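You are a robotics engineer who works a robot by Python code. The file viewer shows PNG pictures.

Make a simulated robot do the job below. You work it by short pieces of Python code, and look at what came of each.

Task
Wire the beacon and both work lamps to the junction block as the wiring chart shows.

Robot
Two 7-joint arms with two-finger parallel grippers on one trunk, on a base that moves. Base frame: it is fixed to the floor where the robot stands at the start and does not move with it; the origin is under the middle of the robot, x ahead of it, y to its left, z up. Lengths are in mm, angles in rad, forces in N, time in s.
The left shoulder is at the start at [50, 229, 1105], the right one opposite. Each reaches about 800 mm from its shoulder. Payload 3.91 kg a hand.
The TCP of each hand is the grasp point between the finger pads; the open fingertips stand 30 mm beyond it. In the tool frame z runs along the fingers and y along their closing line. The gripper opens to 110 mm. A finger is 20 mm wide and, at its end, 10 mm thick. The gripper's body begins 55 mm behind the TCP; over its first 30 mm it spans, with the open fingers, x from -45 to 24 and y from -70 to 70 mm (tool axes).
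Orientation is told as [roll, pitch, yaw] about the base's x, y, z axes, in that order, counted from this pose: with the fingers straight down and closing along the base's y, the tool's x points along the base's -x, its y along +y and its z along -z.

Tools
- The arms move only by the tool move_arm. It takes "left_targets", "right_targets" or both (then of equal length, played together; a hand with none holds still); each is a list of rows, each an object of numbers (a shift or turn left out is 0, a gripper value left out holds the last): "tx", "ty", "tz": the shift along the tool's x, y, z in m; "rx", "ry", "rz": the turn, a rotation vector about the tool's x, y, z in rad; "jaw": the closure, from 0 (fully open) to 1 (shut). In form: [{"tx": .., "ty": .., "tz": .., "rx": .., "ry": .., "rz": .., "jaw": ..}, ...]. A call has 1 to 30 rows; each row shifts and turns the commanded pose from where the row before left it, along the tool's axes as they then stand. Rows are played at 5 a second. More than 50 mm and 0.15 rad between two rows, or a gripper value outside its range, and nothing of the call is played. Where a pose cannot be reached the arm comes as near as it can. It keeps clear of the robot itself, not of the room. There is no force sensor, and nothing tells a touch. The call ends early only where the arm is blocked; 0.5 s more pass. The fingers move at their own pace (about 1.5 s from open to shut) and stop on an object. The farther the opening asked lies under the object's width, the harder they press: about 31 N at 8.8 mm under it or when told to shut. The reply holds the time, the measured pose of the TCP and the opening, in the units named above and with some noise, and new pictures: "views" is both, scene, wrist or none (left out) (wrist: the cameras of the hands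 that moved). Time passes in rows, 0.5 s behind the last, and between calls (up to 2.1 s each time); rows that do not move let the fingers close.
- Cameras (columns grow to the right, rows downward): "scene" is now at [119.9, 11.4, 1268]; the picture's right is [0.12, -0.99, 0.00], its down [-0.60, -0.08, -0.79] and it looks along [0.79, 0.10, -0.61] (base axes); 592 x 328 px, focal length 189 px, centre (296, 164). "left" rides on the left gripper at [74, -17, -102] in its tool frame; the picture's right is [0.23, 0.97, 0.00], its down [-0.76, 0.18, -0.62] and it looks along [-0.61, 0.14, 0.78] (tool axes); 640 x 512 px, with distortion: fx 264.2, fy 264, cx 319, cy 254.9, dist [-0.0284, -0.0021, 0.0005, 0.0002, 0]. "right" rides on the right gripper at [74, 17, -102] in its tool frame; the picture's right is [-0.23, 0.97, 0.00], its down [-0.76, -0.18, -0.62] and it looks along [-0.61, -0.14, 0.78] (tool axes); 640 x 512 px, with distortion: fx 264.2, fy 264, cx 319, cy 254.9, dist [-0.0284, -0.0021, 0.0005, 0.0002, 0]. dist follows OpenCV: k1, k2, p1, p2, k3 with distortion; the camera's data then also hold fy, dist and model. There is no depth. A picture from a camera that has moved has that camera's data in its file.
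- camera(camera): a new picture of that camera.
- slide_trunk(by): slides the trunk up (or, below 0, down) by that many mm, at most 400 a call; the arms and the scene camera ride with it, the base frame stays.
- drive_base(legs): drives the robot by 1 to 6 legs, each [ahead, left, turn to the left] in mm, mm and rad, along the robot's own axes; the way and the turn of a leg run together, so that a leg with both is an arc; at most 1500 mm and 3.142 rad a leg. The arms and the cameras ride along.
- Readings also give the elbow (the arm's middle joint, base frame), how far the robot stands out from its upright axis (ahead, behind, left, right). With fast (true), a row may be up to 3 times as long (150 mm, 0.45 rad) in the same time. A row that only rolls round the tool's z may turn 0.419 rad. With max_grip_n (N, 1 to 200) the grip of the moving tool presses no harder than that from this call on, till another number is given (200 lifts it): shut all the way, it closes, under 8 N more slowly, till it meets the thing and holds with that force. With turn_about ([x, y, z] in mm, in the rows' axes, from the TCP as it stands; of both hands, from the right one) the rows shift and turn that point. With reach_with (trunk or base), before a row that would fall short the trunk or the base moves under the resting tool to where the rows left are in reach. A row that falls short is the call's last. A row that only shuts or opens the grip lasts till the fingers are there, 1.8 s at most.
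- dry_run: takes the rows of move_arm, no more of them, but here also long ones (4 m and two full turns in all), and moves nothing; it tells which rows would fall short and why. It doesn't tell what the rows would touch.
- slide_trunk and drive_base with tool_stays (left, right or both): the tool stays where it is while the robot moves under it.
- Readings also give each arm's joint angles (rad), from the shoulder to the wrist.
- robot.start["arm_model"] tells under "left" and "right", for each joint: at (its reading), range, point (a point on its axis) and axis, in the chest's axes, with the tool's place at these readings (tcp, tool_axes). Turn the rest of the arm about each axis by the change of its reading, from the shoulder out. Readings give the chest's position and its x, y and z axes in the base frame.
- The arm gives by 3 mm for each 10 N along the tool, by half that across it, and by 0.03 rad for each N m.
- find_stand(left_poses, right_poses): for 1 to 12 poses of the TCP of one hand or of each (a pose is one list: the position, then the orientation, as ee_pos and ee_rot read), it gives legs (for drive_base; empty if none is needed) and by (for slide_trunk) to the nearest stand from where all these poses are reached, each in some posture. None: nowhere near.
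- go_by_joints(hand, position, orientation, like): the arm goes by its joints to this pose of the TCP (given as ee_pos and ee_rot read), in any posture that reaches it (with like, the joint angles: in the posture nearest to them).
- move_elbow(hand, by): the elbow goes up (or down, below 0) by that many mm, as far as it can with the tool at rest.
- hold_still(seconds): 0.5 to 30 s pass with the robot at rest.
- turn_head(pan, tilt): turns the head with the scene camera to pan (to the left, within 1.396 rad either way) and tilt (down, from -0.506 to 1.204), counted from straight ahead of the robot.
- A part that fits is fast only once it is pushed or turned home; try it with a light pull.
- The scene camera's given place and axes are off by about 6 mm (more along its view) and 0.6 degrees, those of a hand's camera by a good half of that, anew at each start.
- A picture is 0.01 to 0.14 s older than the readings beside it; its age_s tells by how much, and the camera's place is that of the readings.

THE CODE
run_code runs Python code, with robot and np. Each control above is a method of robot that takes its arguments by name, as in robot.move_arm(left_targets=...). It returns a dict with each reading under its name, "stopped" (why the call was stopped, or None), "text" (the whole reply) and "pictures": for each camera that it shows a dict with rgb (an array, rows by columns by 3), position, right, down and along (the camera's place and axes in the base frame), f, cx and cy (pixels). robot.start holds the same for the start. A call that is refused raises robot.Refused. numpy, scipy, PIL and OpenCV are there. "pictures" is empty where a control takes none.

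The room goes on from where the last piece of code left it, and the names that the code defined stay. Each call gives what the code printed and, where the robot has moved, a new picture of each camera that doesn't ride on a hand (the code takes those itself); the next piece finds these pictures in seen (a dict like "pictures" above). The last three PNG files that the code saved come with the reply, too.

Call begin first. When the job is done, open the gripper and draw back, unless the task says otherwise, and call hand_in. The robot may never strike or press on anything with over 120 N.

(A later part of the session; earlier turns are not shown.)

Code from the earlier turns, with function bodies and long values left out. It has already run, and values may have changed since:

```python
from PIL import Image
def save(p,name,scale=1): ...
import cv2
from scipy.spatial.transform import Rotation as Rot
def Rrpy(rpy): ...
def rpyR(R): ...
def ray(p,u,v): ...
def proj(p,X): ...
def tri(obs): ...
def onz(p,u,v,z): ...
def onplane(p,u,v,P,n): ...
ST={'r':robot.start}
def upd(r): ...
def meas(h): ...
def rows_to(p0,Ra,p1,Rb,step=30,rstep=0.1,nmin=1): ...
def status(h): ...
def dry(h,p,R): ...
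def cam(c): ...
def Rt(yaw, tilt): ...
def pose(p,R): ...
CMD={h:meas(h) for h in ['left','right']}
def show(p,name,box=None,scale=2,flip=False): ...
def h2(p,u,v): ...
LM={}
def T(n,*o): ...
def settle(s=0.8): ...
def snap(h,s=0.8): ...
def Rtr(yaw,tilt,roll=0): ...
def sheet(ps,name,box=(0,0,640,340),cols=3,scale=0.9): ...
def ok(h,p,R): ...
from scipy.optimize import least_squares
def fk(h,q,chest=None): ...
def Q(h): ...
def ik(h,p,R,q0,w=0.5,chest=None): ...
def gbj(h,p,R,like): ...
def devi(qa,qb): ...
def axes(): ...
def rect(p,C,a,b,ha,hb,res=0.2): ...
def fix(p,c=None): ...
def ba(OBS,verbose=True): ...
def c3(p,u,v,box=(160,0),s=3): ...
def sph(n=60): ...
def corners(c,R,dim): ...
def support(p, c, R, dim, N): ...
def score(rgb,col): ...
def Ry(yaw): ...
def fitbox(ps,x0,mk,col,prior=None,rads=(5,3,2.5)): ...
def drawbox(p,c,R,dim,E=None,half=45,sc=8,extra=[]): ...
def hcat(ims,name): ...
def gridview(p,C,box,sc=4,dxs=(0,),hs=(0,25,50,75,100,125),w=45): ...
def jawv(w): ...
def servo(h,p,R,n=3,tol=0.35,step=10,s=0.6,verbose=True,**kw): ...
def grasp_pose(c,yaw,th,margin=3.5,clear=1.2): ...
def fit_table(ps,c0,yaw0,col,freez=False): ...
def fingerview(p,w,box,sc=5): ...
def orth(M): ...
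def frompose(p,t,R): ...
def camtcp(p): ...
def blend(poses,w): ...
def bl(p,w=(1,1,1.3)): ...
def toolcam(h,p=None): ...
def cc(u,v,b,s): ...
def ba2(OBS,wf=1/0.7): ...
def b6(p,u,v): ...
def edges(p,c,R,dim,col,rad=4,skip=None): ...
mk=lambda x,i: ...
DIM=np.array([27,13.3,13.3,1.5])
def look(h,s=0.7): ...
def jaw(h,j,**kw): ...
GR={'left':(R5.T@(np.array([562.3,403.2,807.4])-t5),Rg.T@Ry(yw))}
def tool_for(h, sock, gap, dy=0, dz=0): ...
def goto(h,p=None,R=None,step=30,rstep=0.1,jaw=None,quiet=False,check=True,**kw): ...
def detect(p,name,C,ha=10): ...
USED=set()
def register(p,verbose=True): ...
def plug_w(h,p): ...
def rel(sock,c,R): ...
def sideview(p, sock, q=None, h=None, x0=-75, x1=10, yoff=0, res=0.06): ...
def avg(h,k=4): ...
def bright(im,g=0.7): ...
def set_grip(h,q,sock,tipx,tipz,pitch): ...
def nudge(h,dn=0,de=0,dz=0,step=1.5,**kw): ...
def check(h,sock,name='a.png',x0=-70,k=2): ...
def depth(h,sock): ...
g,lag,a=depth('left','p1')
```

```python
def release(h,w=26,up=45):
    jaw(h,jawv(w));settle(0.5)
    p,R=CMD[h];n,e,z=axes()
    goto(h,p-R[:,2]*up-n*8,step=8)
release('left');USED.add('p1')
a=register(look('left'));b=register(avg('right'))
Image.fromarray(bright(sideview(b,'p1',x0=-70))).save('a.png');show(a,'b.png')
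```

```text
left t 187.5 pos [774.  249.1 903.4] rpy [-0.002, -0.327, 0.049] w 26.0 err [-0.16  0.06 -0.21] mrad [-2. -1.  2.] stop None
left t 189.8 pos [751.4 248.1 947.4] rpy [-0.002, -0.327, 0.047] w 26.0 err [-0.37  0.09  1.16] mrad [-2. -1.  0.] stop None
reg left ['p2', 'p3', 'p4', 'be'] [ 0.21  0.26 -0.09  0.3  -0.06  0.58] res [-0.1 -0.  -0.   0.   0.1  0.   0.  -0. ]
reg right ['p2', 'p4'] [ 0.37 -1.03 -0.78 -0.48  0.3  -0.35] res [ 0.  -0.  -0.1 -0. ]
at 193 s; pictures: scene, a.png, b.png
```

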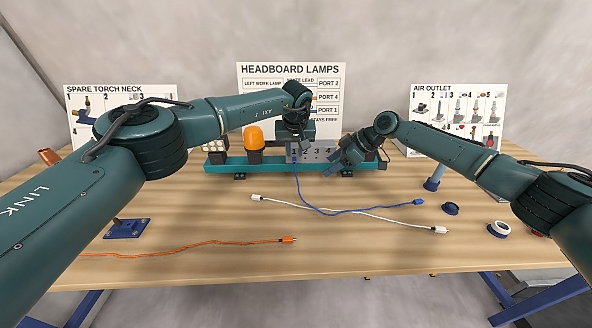

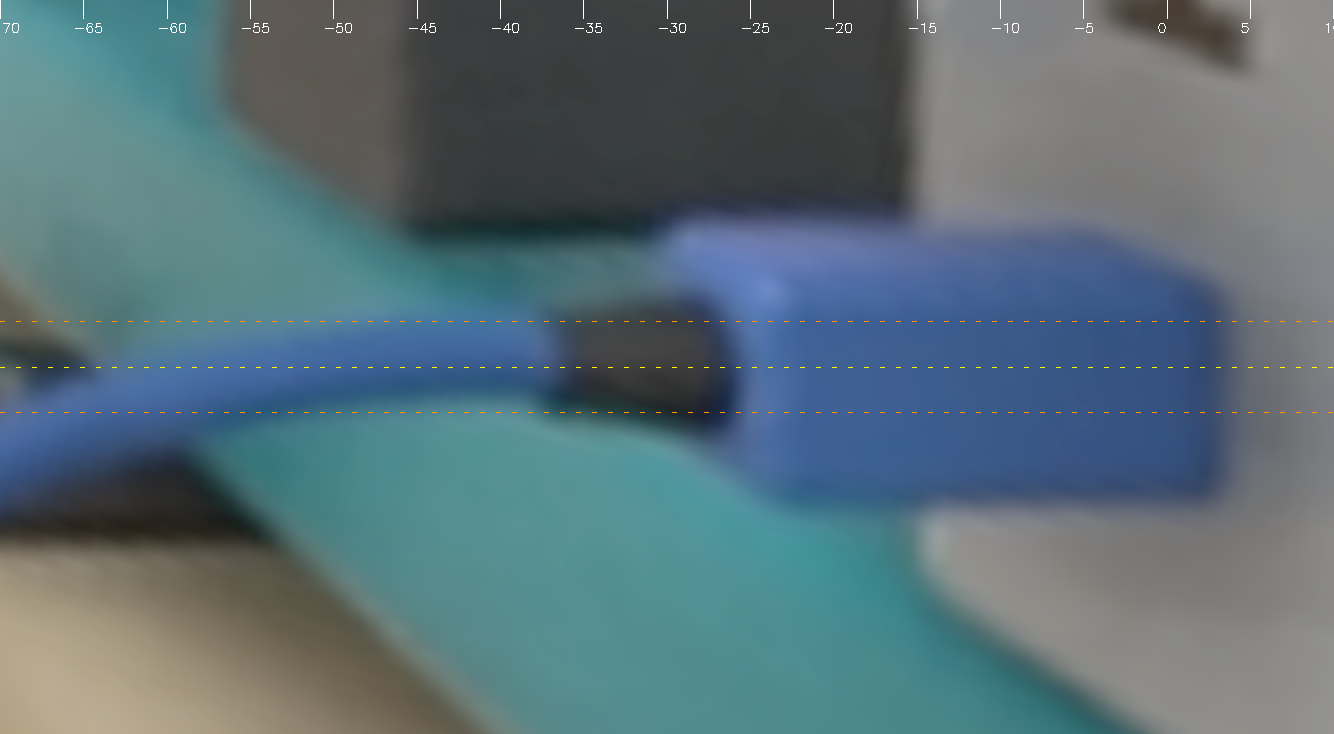

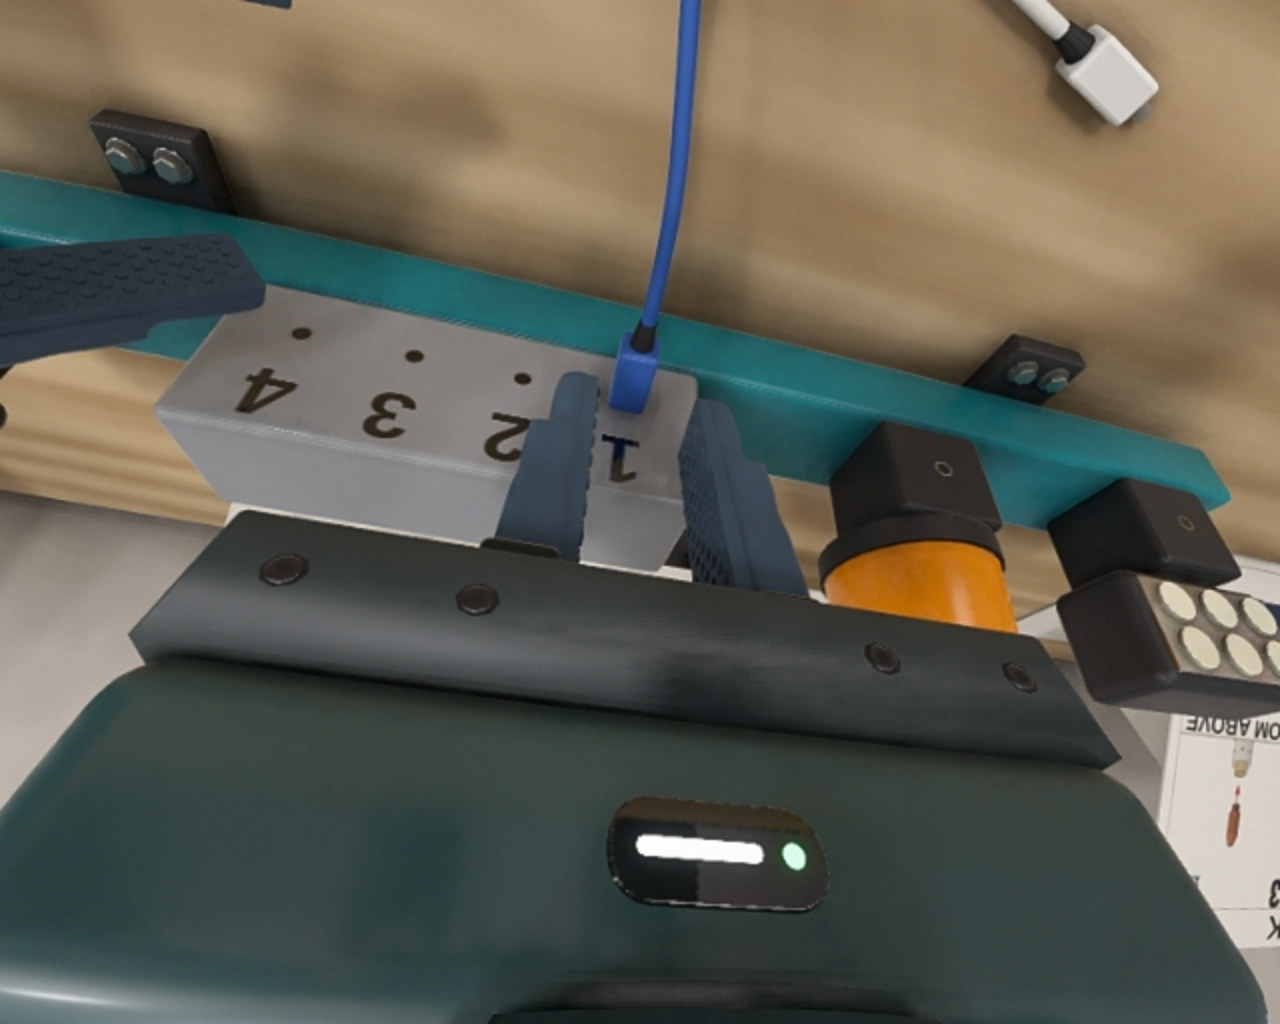

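```python
goto('left',[680,330,1020],Rt(0,0.4))
goto('right',[670,70,990],Rt(0.9,0.6))
goto('right',[640,-60,1000],Rt(0.0,0.2))
goto('left',[620,540,1100],Rt(-0.3,0.9))
qs=Q('left');print(qs)
qa=qs.copy();qa[5]=0.45
qb=qa.copy();qb[4]+=np.pi;qb[5]=-0.45;qb[6]+=np.pi
for qq in [qa,qb]:
    p,R,pts=fk('left',qq);print(p,qq)
    gbj('left',p,R,qq)
E1=look('right');show(E1,'a.png')
```

```text
left t 194.2 pos [ 679.2  329.6 1020.7] rpy [-0.006, -0.396, 0.004] w 26.0 err [-0.8 -0.4  0.7] mrad [-6.  4.  2.] stop None
right t 195.4 pos [670.6  69.4 988.6] rpy [-0.002, -0.602, 0.896] w 70.3 err [ 0.6 -0.6 -1.4] mrad [ 1. -3. -5.] stop None
right t 197.9 pos [638.8 -59.7 999.8] rpy [0.004, -0.199, -0.001] w 70.3 err [-1.2  0.3 -0.2] mrad [ 4.  1. -0.] stop None
left t 200.0 pos [ 619.2  540.8 1100.6] rpy [-0.003, -0.9, -0.3] w 26.0 err [-0.8  0.8  0.6] mrad [-2.  1. -2.] stop None
[ 1.91  1.3  -1.57  2.05 -1.77  1.01 -2.59]
[ 633.6   480.65 1187.35] [ 1.91  1.3  -1.57  2.05 -1.77  0.45 -2.59]
left t 201.3 pos [ 633.5  480.6 1186.8] rpy [-0.636, -1.359, 0.06] w 26.0 err [-0.1  -0.05 -0.55] mrad [-2.  4.  2.] stop None
[ 1.81  1.29 -1.46  2.04 -1.77  0.48 -2.6 ]
[ 633.63  480.72 1187.21] [ 1.91  1.3  -1.57  2.05  1.37 -0.45  0.55]
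left t 206.1 pos [ 633.3  480.7 1186.7] rpy [-0.642, -1.367, 0.063] w 26.0 err [-0.33 -0.02 -0.51] mrad [-3. -4. -1.] stop None
[ 1.9   1.3  -1.55  2.04  1.37 -0.46  0.55]
at 207 s; pictures: scene, a.png
```

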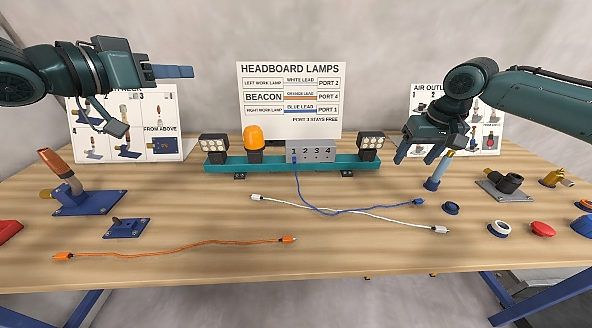

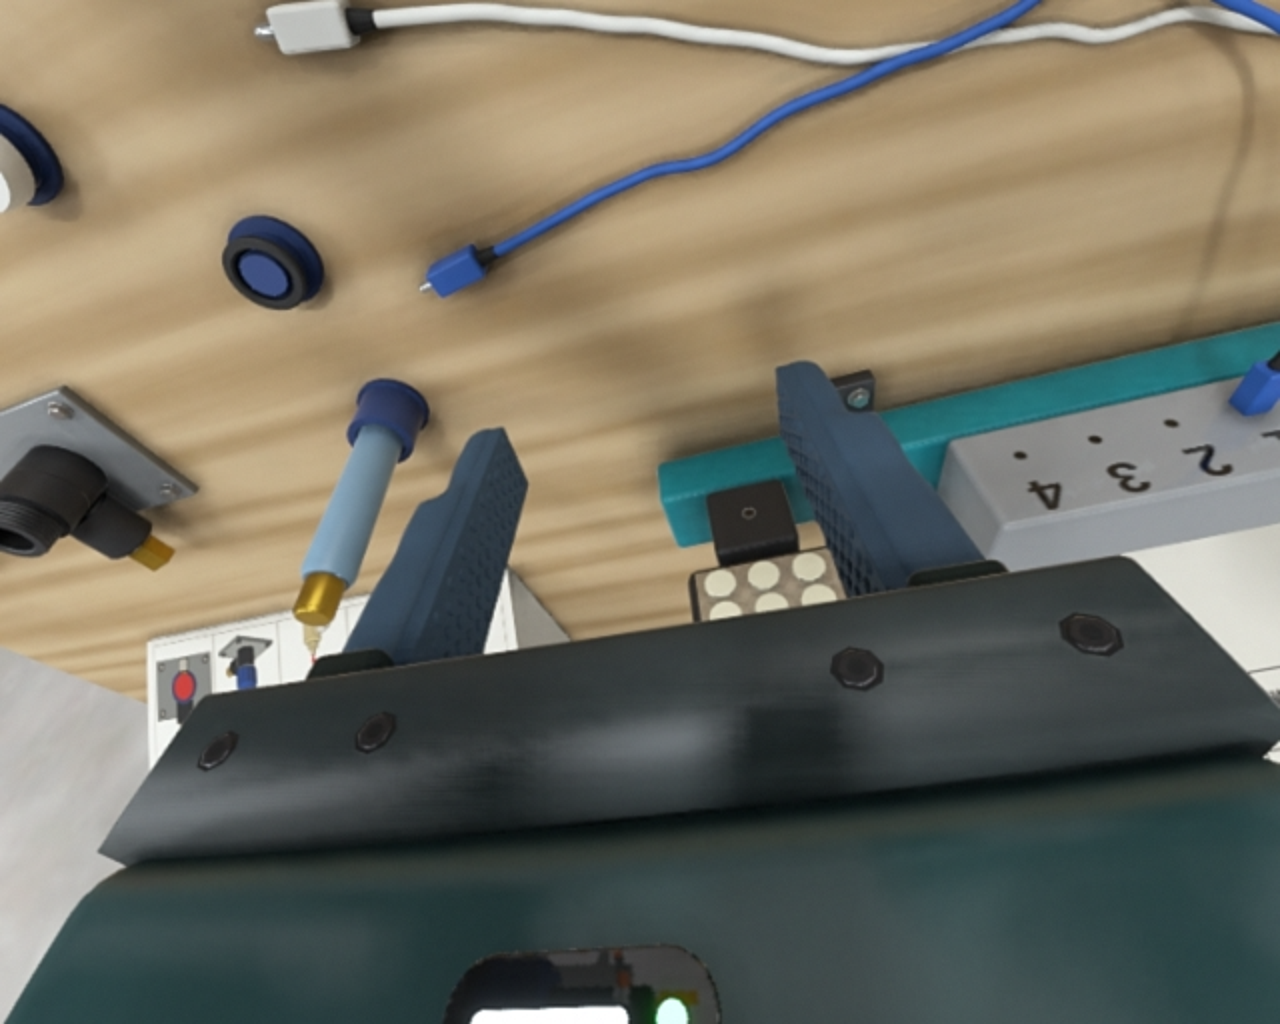

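```python
def oz(p,u,v,z): return onz(p,(u+.5)/2-.5,(v+.5)/2-.5,z)
tipw=oz(E1,421,290,807);bw=oz(E1,494,252,807);print(tipw,bw,np.linalg.norm(tipw-bw))
print('tube base',oz(E1,390,410,810),'ring',oz(E1,275,262,815),'white',oz(E1,257,31,807),oz(E1,374,19,807))
tb=oz(E1,390,410,810)
for zz in [900,920,940,960]: print(zz,oz(E1,314,610,zz))
d=tipw-bw;yw=np.arctan2(d[1],d[0])
c,yw,ims=fit_table([E1],(tipw+bw)/2,yw,'blue');hcat(ims,'a.png')
```

```text
[ 662.7  -172.94  807.  ] [ 654.06 -128.08  807.  ] 45.68684843871081
tube base [ 726.92 -230.36  810.  ] ring [ 628.23 -229.49  815.  ] white [ 552.22 -180.12  807.  ] [ 560.66 -135.36  807.  ]
900 [ 798.31 -304.8   900.  ]
920 [ 770.78 -275.58  920.  ]
940 [ 743.26 -246.37  940.  ]
960 [ 715.74 -217.15  960.  ]
plug [ 657.94 -150.48  807.3 ] -1.363 res 0.18 [43]
at 207 s; pictures: a.png
```

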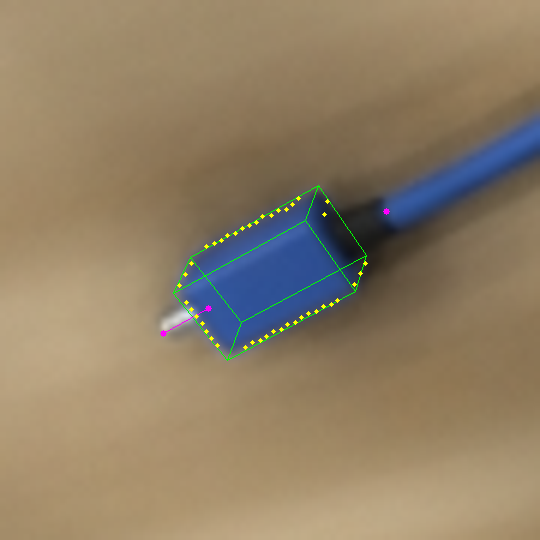

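```python
def prelook(h,c,yw,th,col):
    d=np.array([np.cos(yw),np.sin(yw),0])
    pg,Rg=grasp_pose(c,yw,th,margin=3.0,clear=1.5)
    goto(h,pg+[0,0,50]+d*15,Rt(yw,0.1),step=15,jaw=jawv(42));a=look(h,1.0)
    goto(h,pg+[0,0,25],Rg,step=15);b=look(h)
    fit_table([a],c,yw,col)
    c,yw,ims=fit_table([a,b],c,yw,col,True);hcat(ims,'a.png');show(b,'b.png')
    return c,yw
goto('right',[650,-100,950],Rt(-0.7,0.2))
goto('right',[655,-125,910],Rt(yw,0.2))
TH=0.5
c,yw=prelook('right',c,yw,TH,'blue');print(Q('right'))
```

```text
right t 208.6 pos [650.7 -99.3 949.7] rpy [0.002, -0.196, -0.701] w 70.3 err [ 0.7  0.7 -0.3] mrad [ 4.  2. -1.] stop None
right t 210.4 pos [ 655.6 -125.3  910.4] rpy [0.001, -0.196, -1.364] w 70.3 err [ 0.6 -0.3  0.4] mrad [ 4. -0. -1.] stop None
right t 211.4 pos [ 658.4 -153.   882.7] rpy [-0.003, -0.102, -1.364] w 42.1 err [ 0.08 -0.72 -0.72] mrad [-3.  3. -1.] stop None
right t 213.7 pos [ 655.4 -138.2  858.4] rpy [-0.001, -0.499, -1.364] w 42.1 err [ 0.18 -0.6  -0.02] mrad [ 1.  1. -1.] stop None
plug [ 657.03 -150.67  807.3 ] -1.377 res 0.15 [65]
plug [ 657.07 -150.61  807.54] -1.386 res 0.21 [65, 68]
[ 1.56  0.83 -1.82  1.42  1.14 -1.52  2.02]
at 214 s; pictures: scene, a.png, b.png
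```

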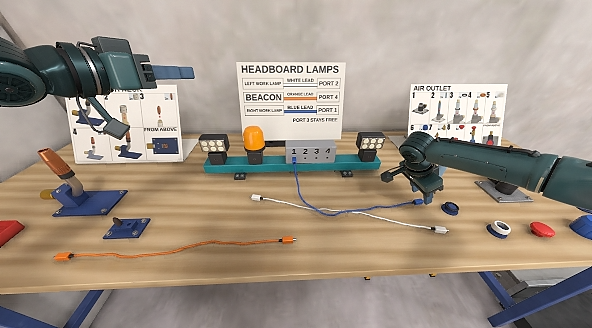

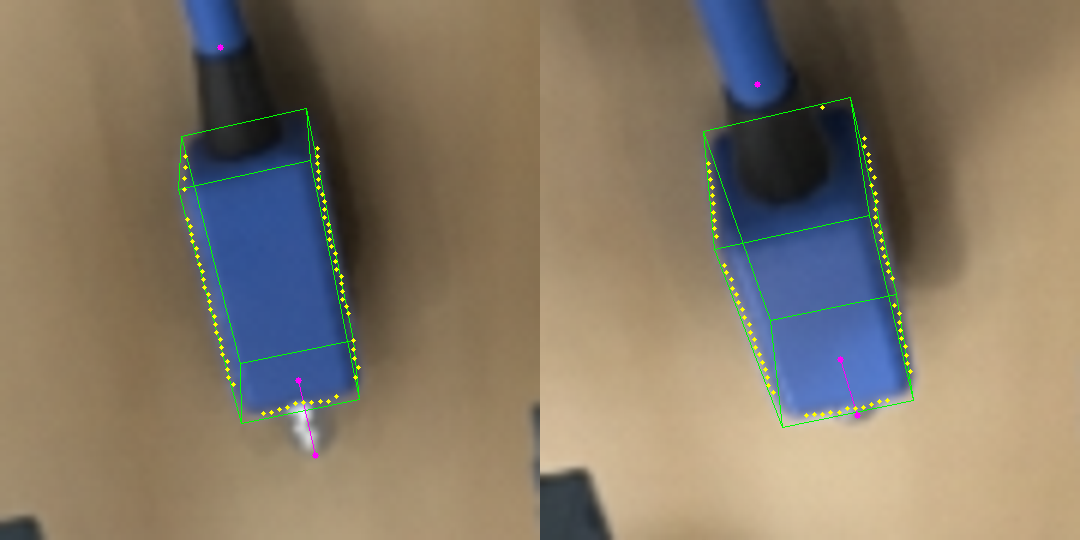

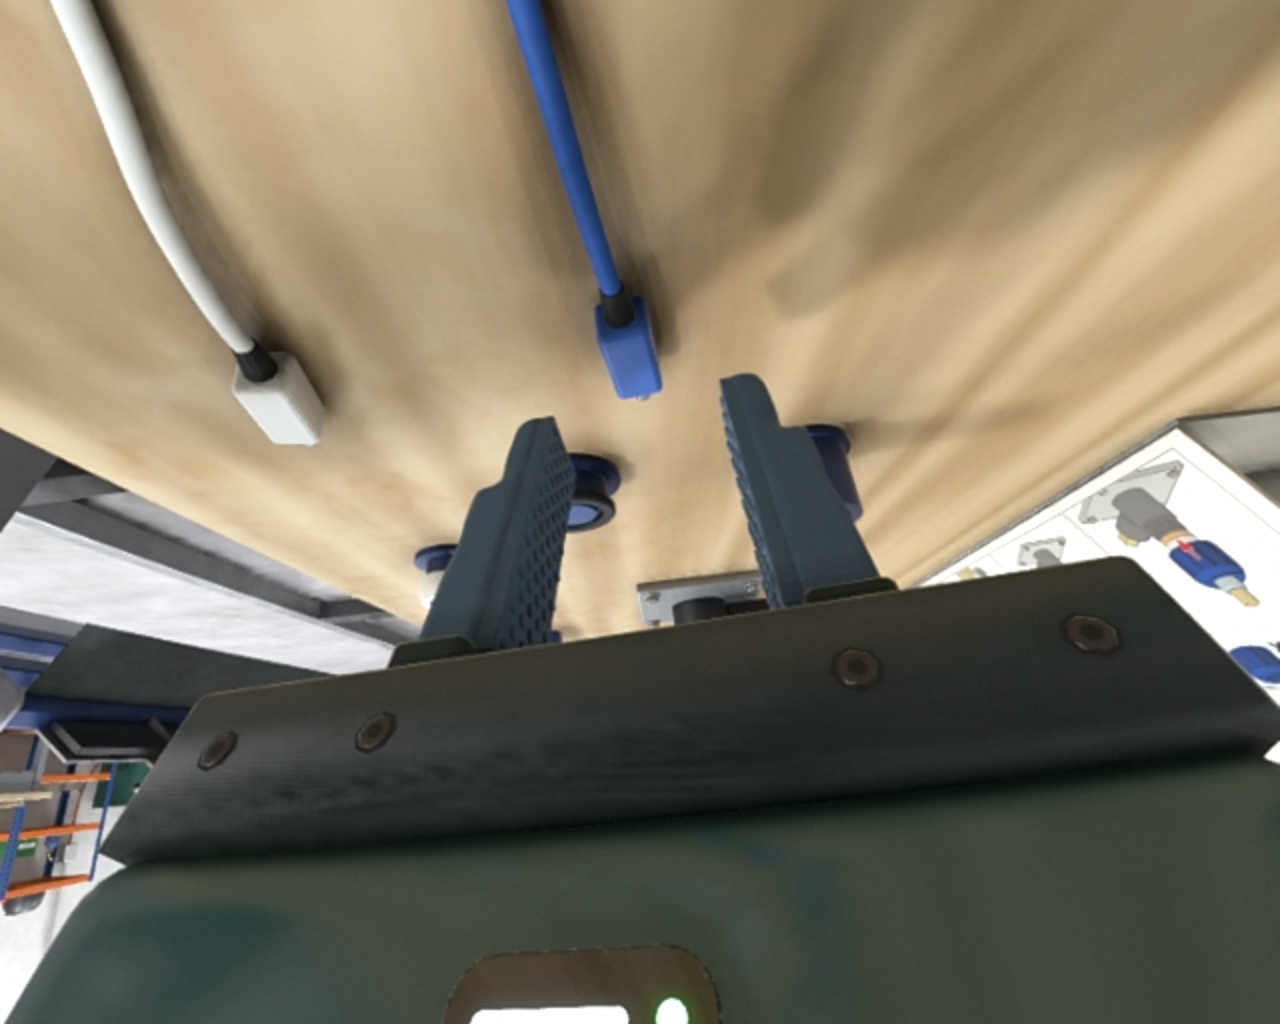

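```python
def pick(h,c,yw,th,col,margin=3.0,clear=1.2):
    pg,Rg=grasp_pose(c,yw,th,margin=margin,clear=clear)
    goto(h,pg+[0,0,10],Rg,step=8,quiet=True)
    goto(h,pg,Rg,step=3)
    a=look(h)
    c2,yw2,ims=fit_table([a],c,yw,col)
    print('rel to fit',c2-c)
    if np.linalg.norm((c2-c)[:2])>3: hcat(ims,'a.png');raise RuntimeError('plug not where expected')
    jaw(h,jawv(20));jaw(h,1.0)
    b=look(h)
    t,R=a['T'];ct=R.T@(c2-t);ct[1]=0
    GR[h]=(ct,Rg.T@Ry(yw))
    d=np.array([np.cos(yw),np.sin(yw),0])
    goto(h,CMD[h][0]+[0,0,30]-3*d,step=8)
    e=look(h);status(h)
    sheet([a,b,e],'a.png',box=(280,160,360,260),cols=3,scale=6)
    return a,b,e
PK=pick('right',c,yw,TH,'blue');print(GR['right'])
```

```text
right t 216.3 pos [ 655.5 -138.3  833. ] rpy [-0.002, -0.497, -1.381] w 42.1 err [ 0.85 -0.62 -0.12] mrad [3. 2. 4.] stop None
plug [ 657.6  -150.81  807.3 ] -1.407 res 0.33 [66]
rel to fit [ 0.53 -0.2  -0.24]
right t 217.8 pos [ 655.5 -138.3  833.1] rpy [0.0, -0.499, -1.385] w 20.1 err [ 0.85 -0.62 -0.02] mrad [1. 0. 1.] stop None
right t 218.4 pos [ 655.5 -138.3  833.2] rpy [0.0, -0.499, -1.385] w 12.8 err [ 0.85 -0.62  0.08] mrad [1. 0. 1.] stop None
right t 220.3 pos [ 654.6 -134.1  862. ] rpy [-0.002, -0.499, -1.385] w 12.8 err [ 0.5   0.63 -1.12] mrad [ 1.  2. -0.] stop None
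right t 221.0 pos [ 654.7 -134.3  861.9] rpy [0.0, -0.499, -1.385] w 12.8 err [ 0.6   0.43 -1.22] mrad [1. 0. 1.] stop None
(array([ 1.  ,  0.  , 28.97]), array([[-0.88, -0.  , -0.48],
       [ 0.  ,  1.  ,  0.  ],
       [ 0.48, -0.  , -0.88]]))
at 221 s; pictures: scene, a.png
```

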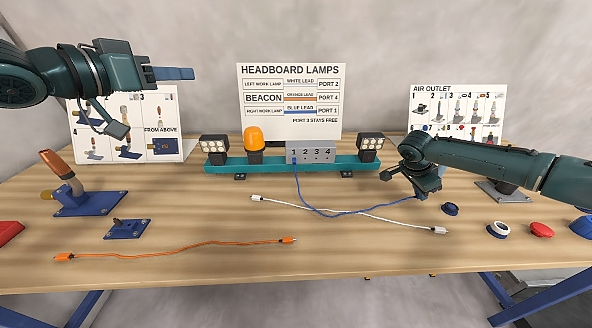

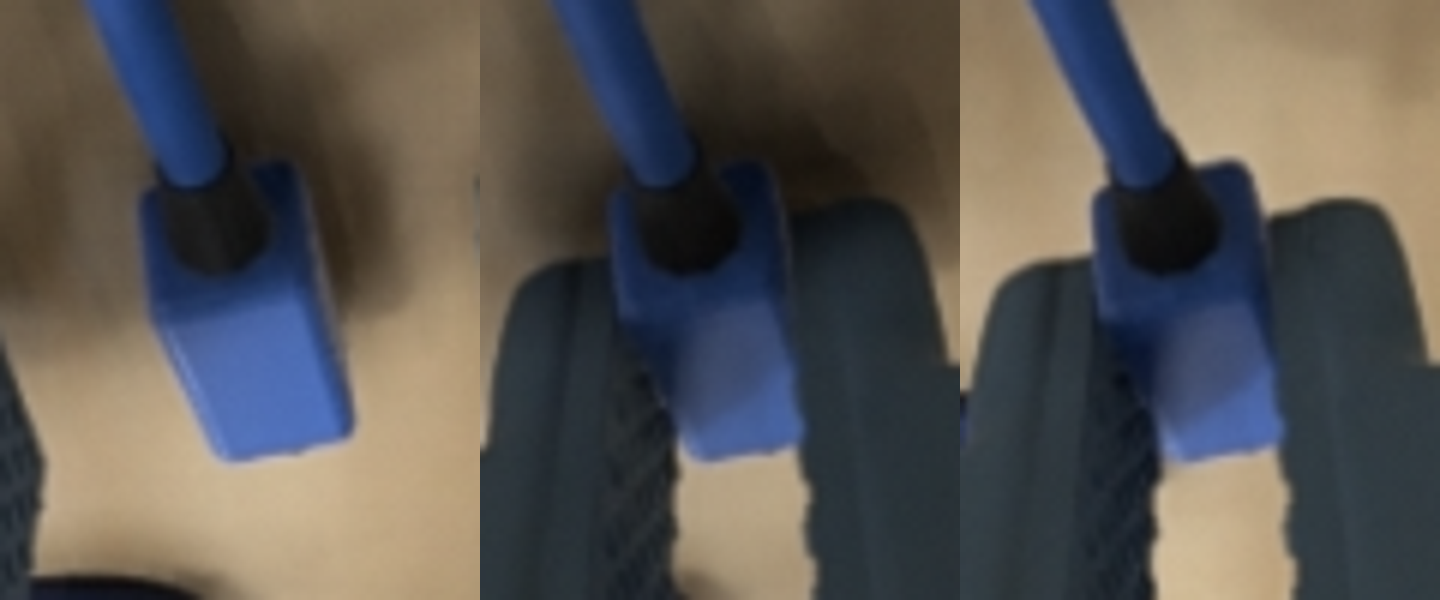

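```python
goto('right',[675,-70,900],Rt(-0.7,TH),step=20)
p,R=tool_for('right','rl',25);goto('right',p,R,step=20)
goto('left',[640,400,1080],Rt(-0.6,0.8),jaw=jawv(70))
goto('left',[680,240,990],Rt(-1.0,0.7))
for p in [[735,105,915],[730,125,920],[725,145,920]]:
    if ok('left',p,Rt(-1.15,0.7)): goto('left',p,Rt(-1.15,0.7),step=20);break
print(Q('left'))
a,b=check('right','rl',x0=-80);show(a,'b.png');show(b,'c.png')
```

```text
right t 222.8 pos [675.2 -70.6 900.9] rpy [-0.002, -0.498, -0.698] w 12.8 err [ 0.2 -0.6  0.9] mrad [-0.  3.  1.] stop None
right t 225.0 pos [752.  -27.1 899.5] rpy [-0.005, -0.496, 0.043] w 12.8 err [ 1.08 -0.09 -0.65] mrad [-5.  4. -6.] stop None
left t 226.9 pos [ 640.   401.1 1079.6] rpy [0.005, -0.801, -0.603] w 70.5 err [ 0.   1.1 -0.4] mrad [ 2. -3.  1.] stop None
left t 228.9 pos [680.  240.3 990.7] rpy [-0.004, -0.7, -1.0] w 70.5 err [0.  0.3 0.7] mrad [-2.  3. -3.] stop None
left t 231.3 pos [734.9 105.4 915.3] rpy [0.002, -0.697, -1.153] w 70.5 err [-0.1  0.4  0.3] mrad [ 3. -0. -2.] stop None
[ 1.49 -0.13 -1.58  0.69  1.8  -0.86 -0.45]
gap,dy,dz [25.18  0.63 -0.36] ang [0.002, -0.0] T-CMD [-0.2   0.61 -0.35] w 12.8
at 233 s; pictures: scene, a.png, b.png, c.png
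```

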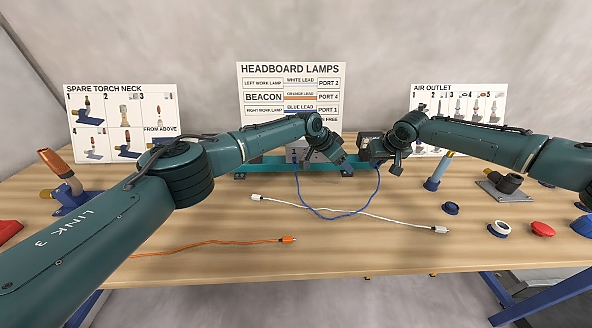

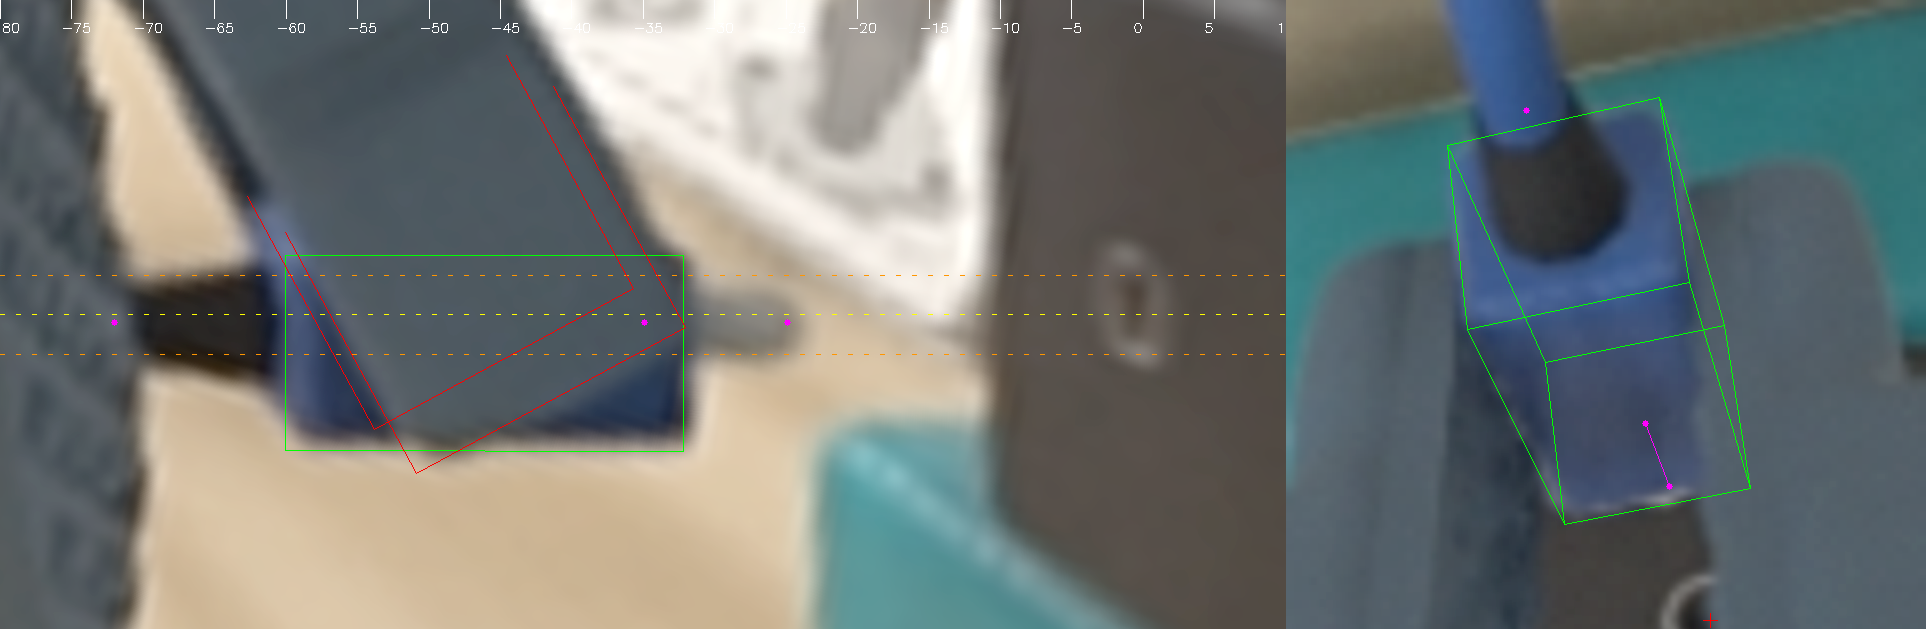

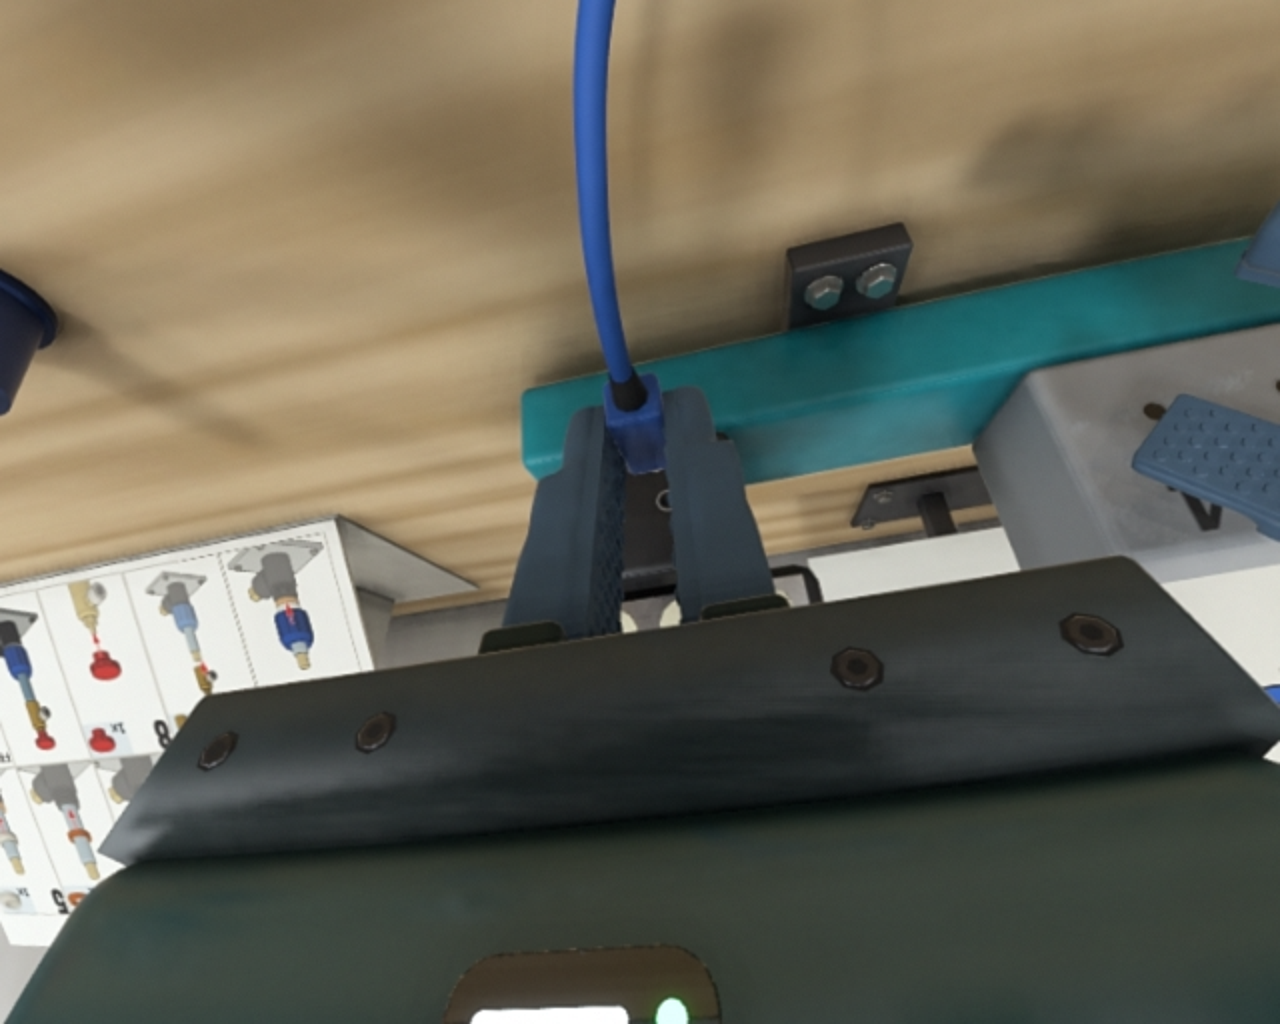

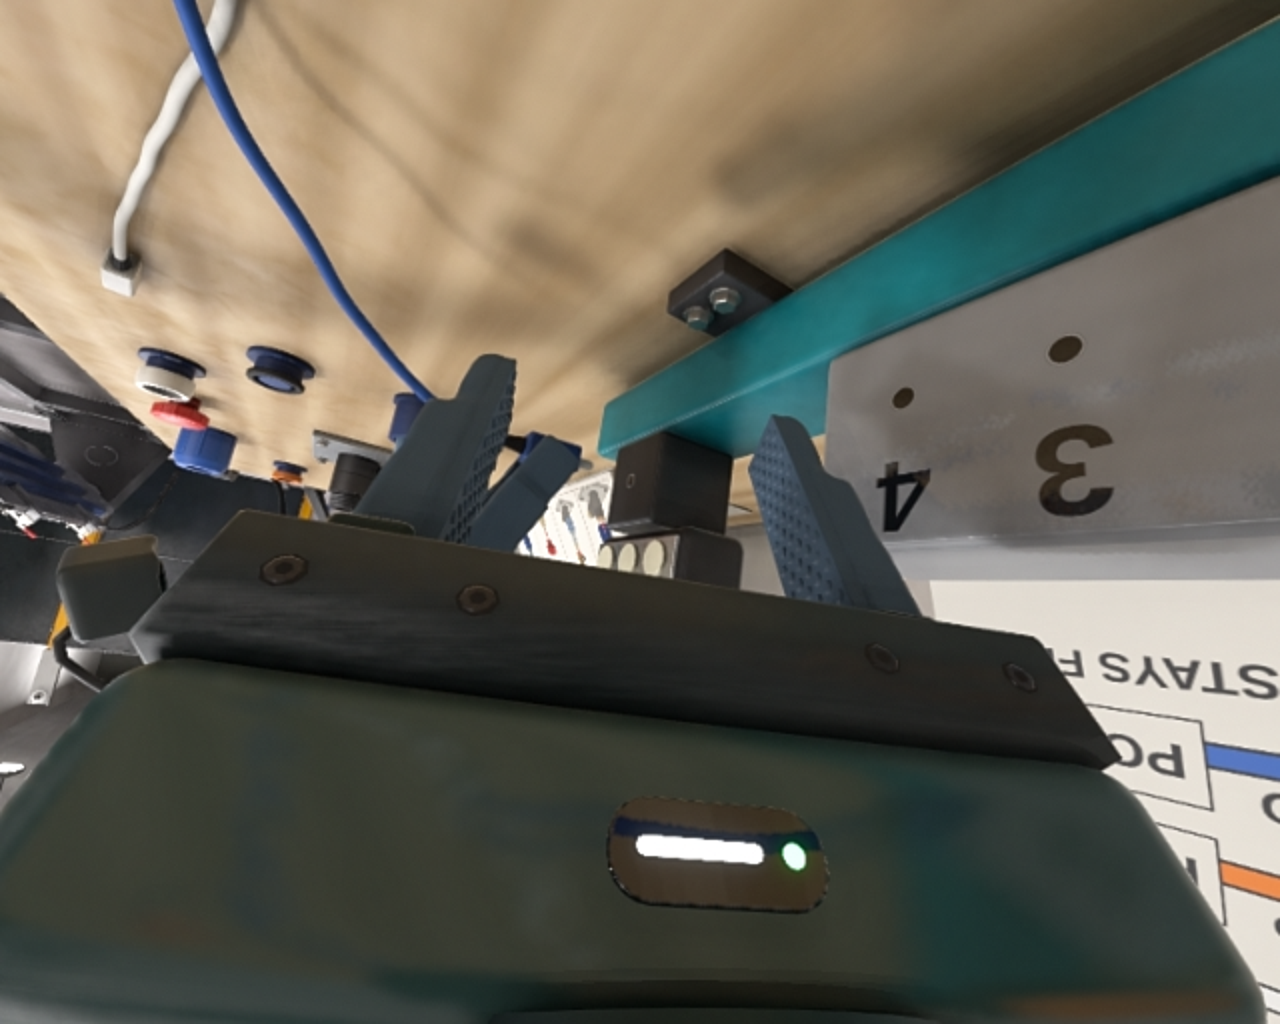

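```python
def detect_m(p,name,C,ha=9):
    n,e,z=axes()
    im,ua,ub=rect(p,C,-e,-z,ha,ha)
    a=im.astype(np.float32);g=a.mean(2)
    bad=(cv2.GaussianBlur(a[...,2]-a[...,0],(0,0),2)>7)|(cv2.GaussianBlur(a[...,0]-a[...,2],(0,0),2)>45)
    bad=cv2.morphologyEx(bad.astype(np.uint8),cv2.MORPH_OPEN,np.ones((5,5),np.uint8))
    okm=cv2.dilate(bad,np.ones((7,7),np.uint8))==0
    A,B=np.meshgrid(ua,ub)
    d=C-p['position'];px=np.linalg.norm(d)/p['f']
    best=None
    def model(x):
        rr=np.hypot(A-x[0],B-x[1])
        t=(rr>3.0).astype(np.float32) if name[0]=='p' else ((rr>3.1)&(rr<4.2)).astype(np.float32)
        cs=np.linalg.norm(d)
        sx=0.6*px*cs/np.hypot(d@n,d@z)/0.2;sy=0.6*px*cs/np.hypot(d@n,d@e)/0.2
        return cv2.GaussianBlur(t,(0,0),sx,sigmaY=sy),rr<5.8
    def sc(x):
        t,m=model(x);m=m&okm
        if m.sum()<500: return -1
        return np.corrcoef(t[m],g[m])[0,1]
    from scipy.optimize import minimize
    gr=[(sc((i,j)),i,j) for i in np.arange(-3,3.1,.5) for j in np.arange(-3,3.1,.5)]
    _,i,j=max(g_ for g_ in gr if np.isfinite(g_[0]))
    gr=[(sc((i+a_,j+b_)),i+a_,j+b_) for a_ in np.arange(-.4,.41,.1) for b_ in np.arange(-.4,.41,.1)]
    s,i,j=max(g_ for g_ in gr if np.isfinite(g_[0]))
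    v=bright(im).copy();v[~okm]=v[~okm]//2;v=cv2.resize(v,None,fx=4,fy=4,interpolation=cv2.INTER_CUBIC)
    cv2.circle(v,(int((i+ha)/.2*4+2),int((j+ha)/.2*4+2)),int((3.0 if name[0]=='p' else 3.65)/.2*4),(255,0,0),1)
    X=C-i*e-j*z
    return proj(p,X)[0],s,v,X
def register(p,verbose=True,tgt=None):
    ob=[];p=dict(p)
    for nme,C in LM.items():
        if nme in USED or nme==tgt: continue
        d=detect(p,nme,C)
        if d is not None and d[1]>(0.88 if nme[0]=='p' else 0.7): ob.append((nme,d[0],0.2 if tgt is None else 0.35))
    if tgt is not None:
        d=detect_m(p,tgt,LM[tgt]);p['dbg']=d[2]
        if verbose: print('tgt score',round(d[1],2),d[3]-LM[tgt])
        if d[1]>0.7: ob.append((tgt,d[0],0.15))
    t,R=p['T']
    def mv(x):
        q=dict(p);dR=Rot.from_rotvec(x[3:]/1000).as_matrix()
        q['position']=t+x[:3]+dR@(p['position']-t)
        for k in ('right','down','along'): q[k]=dR@p[k]
        q['T']=(t+x[:3],dR@R);return q
    def f(x):
        q=mv(x);return np.concatenate([(proj(q,LM[n])[0]-uv)/sg for n,uv,sg in ob]+[x[:3]/0.6,x[3:]/1.5])
    s=least_squares(f,np.zeros(6))
    if verbose: print('reg',p['h'],[o[0] for o in ob],s.x,'res/sig',(s.fun[:-6]).round(1))
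    return mv(s.x)
def check(h,sock,name='a.png',x0=-70,k=2,tgt=True):
    o='right' if h=='left' else 'left'
    a=register(avg(h,k),tgt,sock if tgt else None);b=register(avg(o,k),tgt,sock if tgt else None)
    r=rel(sock,*plug_w(h,a));print('gap,dy,dz',r[0],'ang',r[1].round(3).tolist(),'T-CMD',a['T'][0]-CMD[h][0],'w',ST['r'][h+'_gripper_width'])
    s=bright(sideview(b,sock,a,h,x0=x0,res=0.07,yoff=r[0][1]));d=drawbox(a,*plug_w(h,a),DIM,half=40,sc=8,extra=[LM[sock]])
    H=min(s.shape[0],d.shape[0]);hcat([s[:H],bright(d[:H])],name)
    if tgt: hcat([a['dbg'],b['dbg']],'dbg.png')
    return a,b
nudge('right',12,-0.4,1.2,step=3)
a,b=check('right','rl')
```

```text
tgt score 0.98 [-0.02  0.4   0.9 ]
reg right ['p4', 'rl'] [-0.92 -0.35 -0.44 -1.05  0.24  1.  ] res/sig [ 0.2 -0.8 -0.2  0.2]
tgt score 0.78 [ 0.16 -3.4   0.6 ]
reg left ['p3', 'p4', 'rl'] [ 0.86  1.42 -0.76  2.02  0.2   0.56] res/sig [ 0.4  0.1 -0.   0.5  0.3 -0.8]
gap,dy,dz [13.3  -0.49  1.02] ang [0.002, -0.001] T-CMD [-0.26 -0.11 -0.14] w 12.8
at 237 s; pictures: scene, a.png, dbg.png
```

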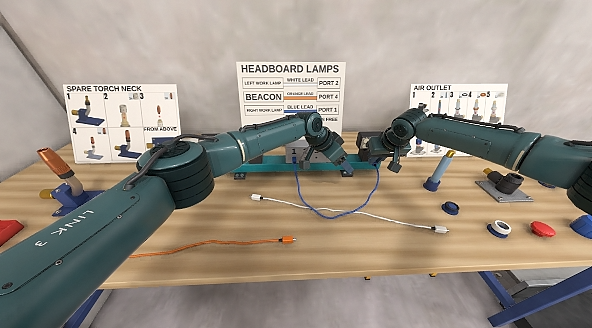

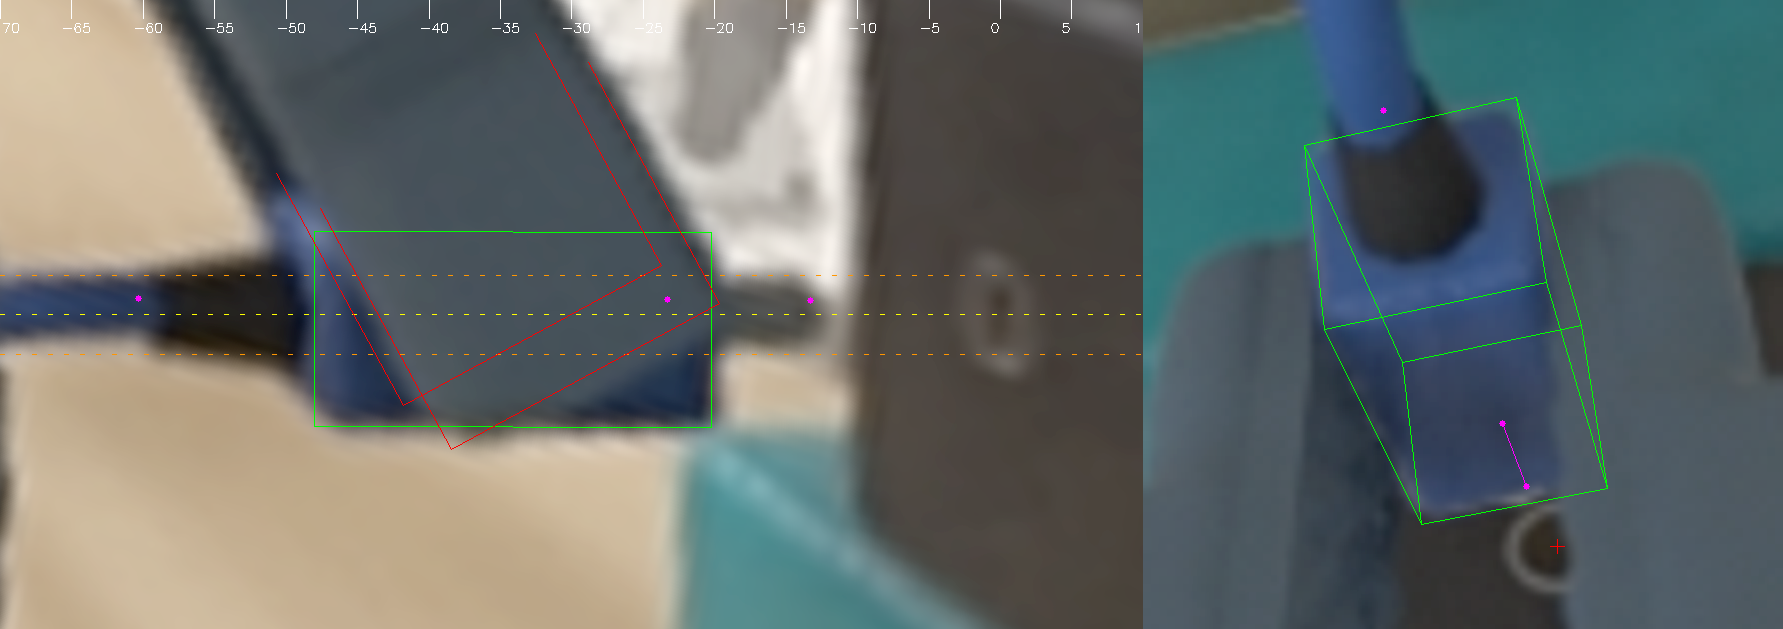

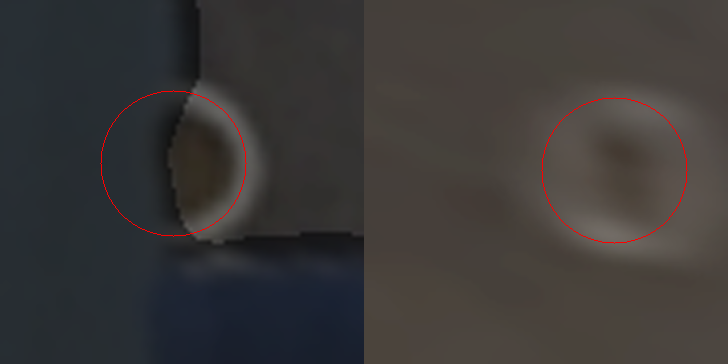

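```python
set_grip('right',a,'rl',-12.2,0.3,-0.008)
nudge('right',8.5,0.6,-0.2,step=2)
a,b=check('right','rl',tgt=False)
b=register(b,True,'rl');Image.fromarray(bright(sideview(b,'rl',x0=-60))).save('b.png')
```

```text
grip [ 0.31 -0.   29.98] tilt 0.5067968483347484
gap,dy,dz [ 3.61  0.76 -0.38] ang [0.002, -0.009] T-CMD [-0.19  0.55 -0.59] w 12.8
tgt score 0.8 [ 0.06 -1.2   0.4 ]
reg left ['p3', 'p4', 'rl'] [ 0.63 -0.27 -0.46  1.65  0.13  0.46] res/sig [ 0.1  0.2 -0.7  0.6  0.6 -0.7]
at 241 s; pictures: scene, a.png, b.png
```

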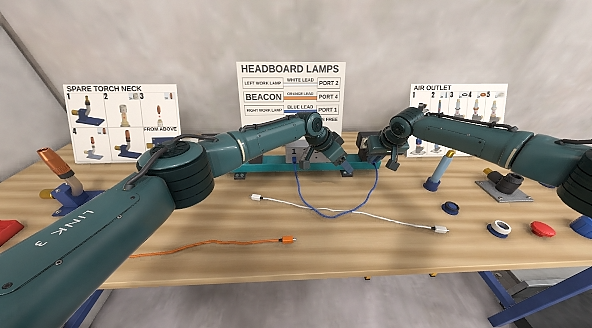

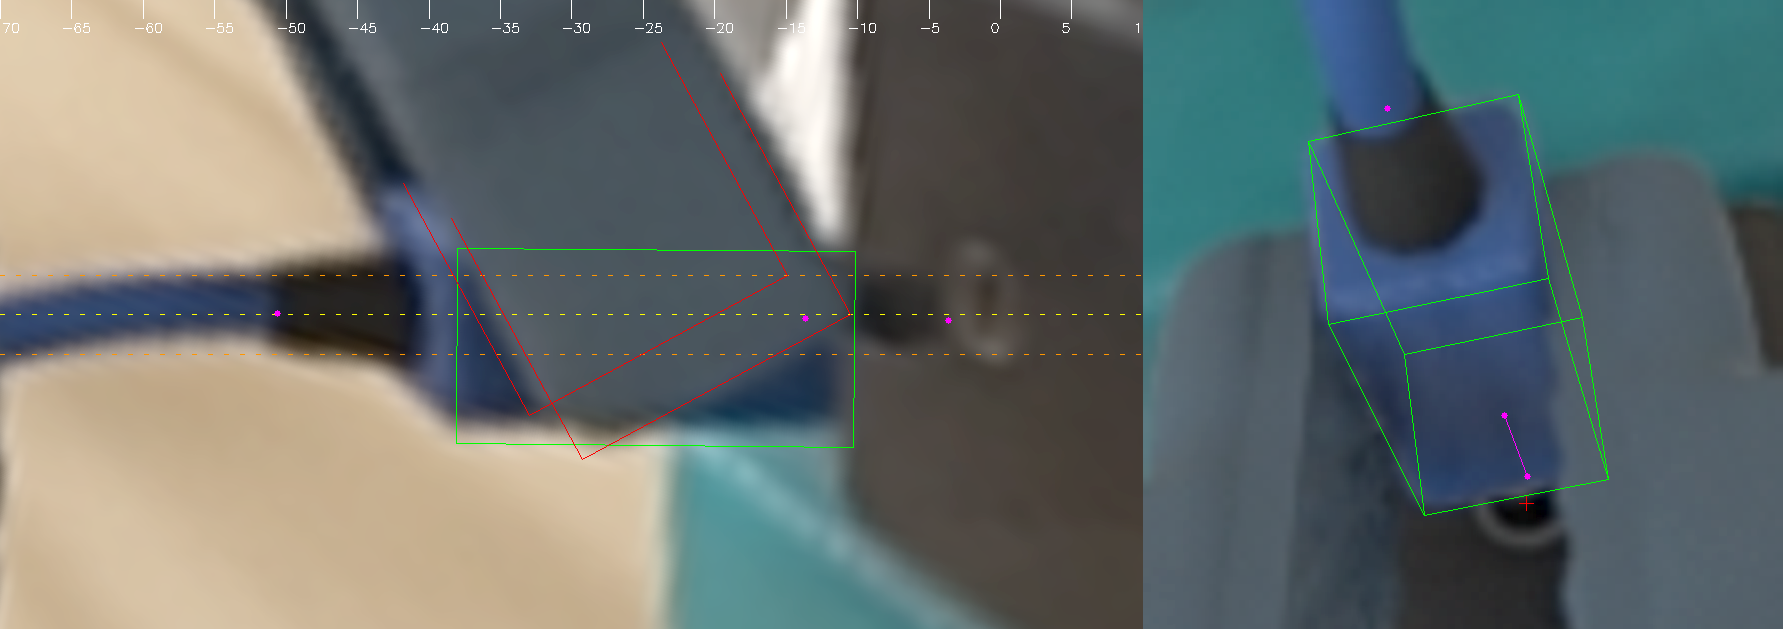

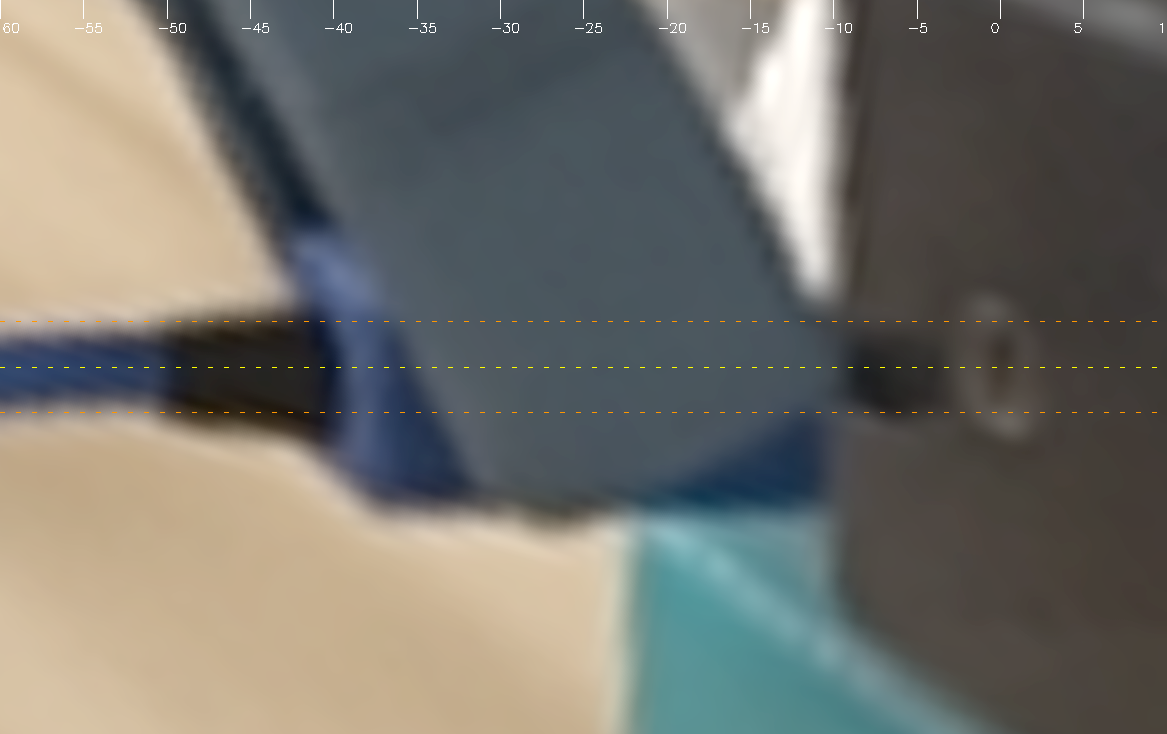

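```python
nudge('right',1,-0.4,0.45)
nudge('right',8,step=1.2)
a,b=check('right','rl',tgt=False)
```

```text
gap,dy,dz [-3.49  1.03 -0.16] ang [0.003, -0.012] T-CMD [-2.03  1.11 -0.71] w 12.8
at 245 s; pictures: scene, a.png
```

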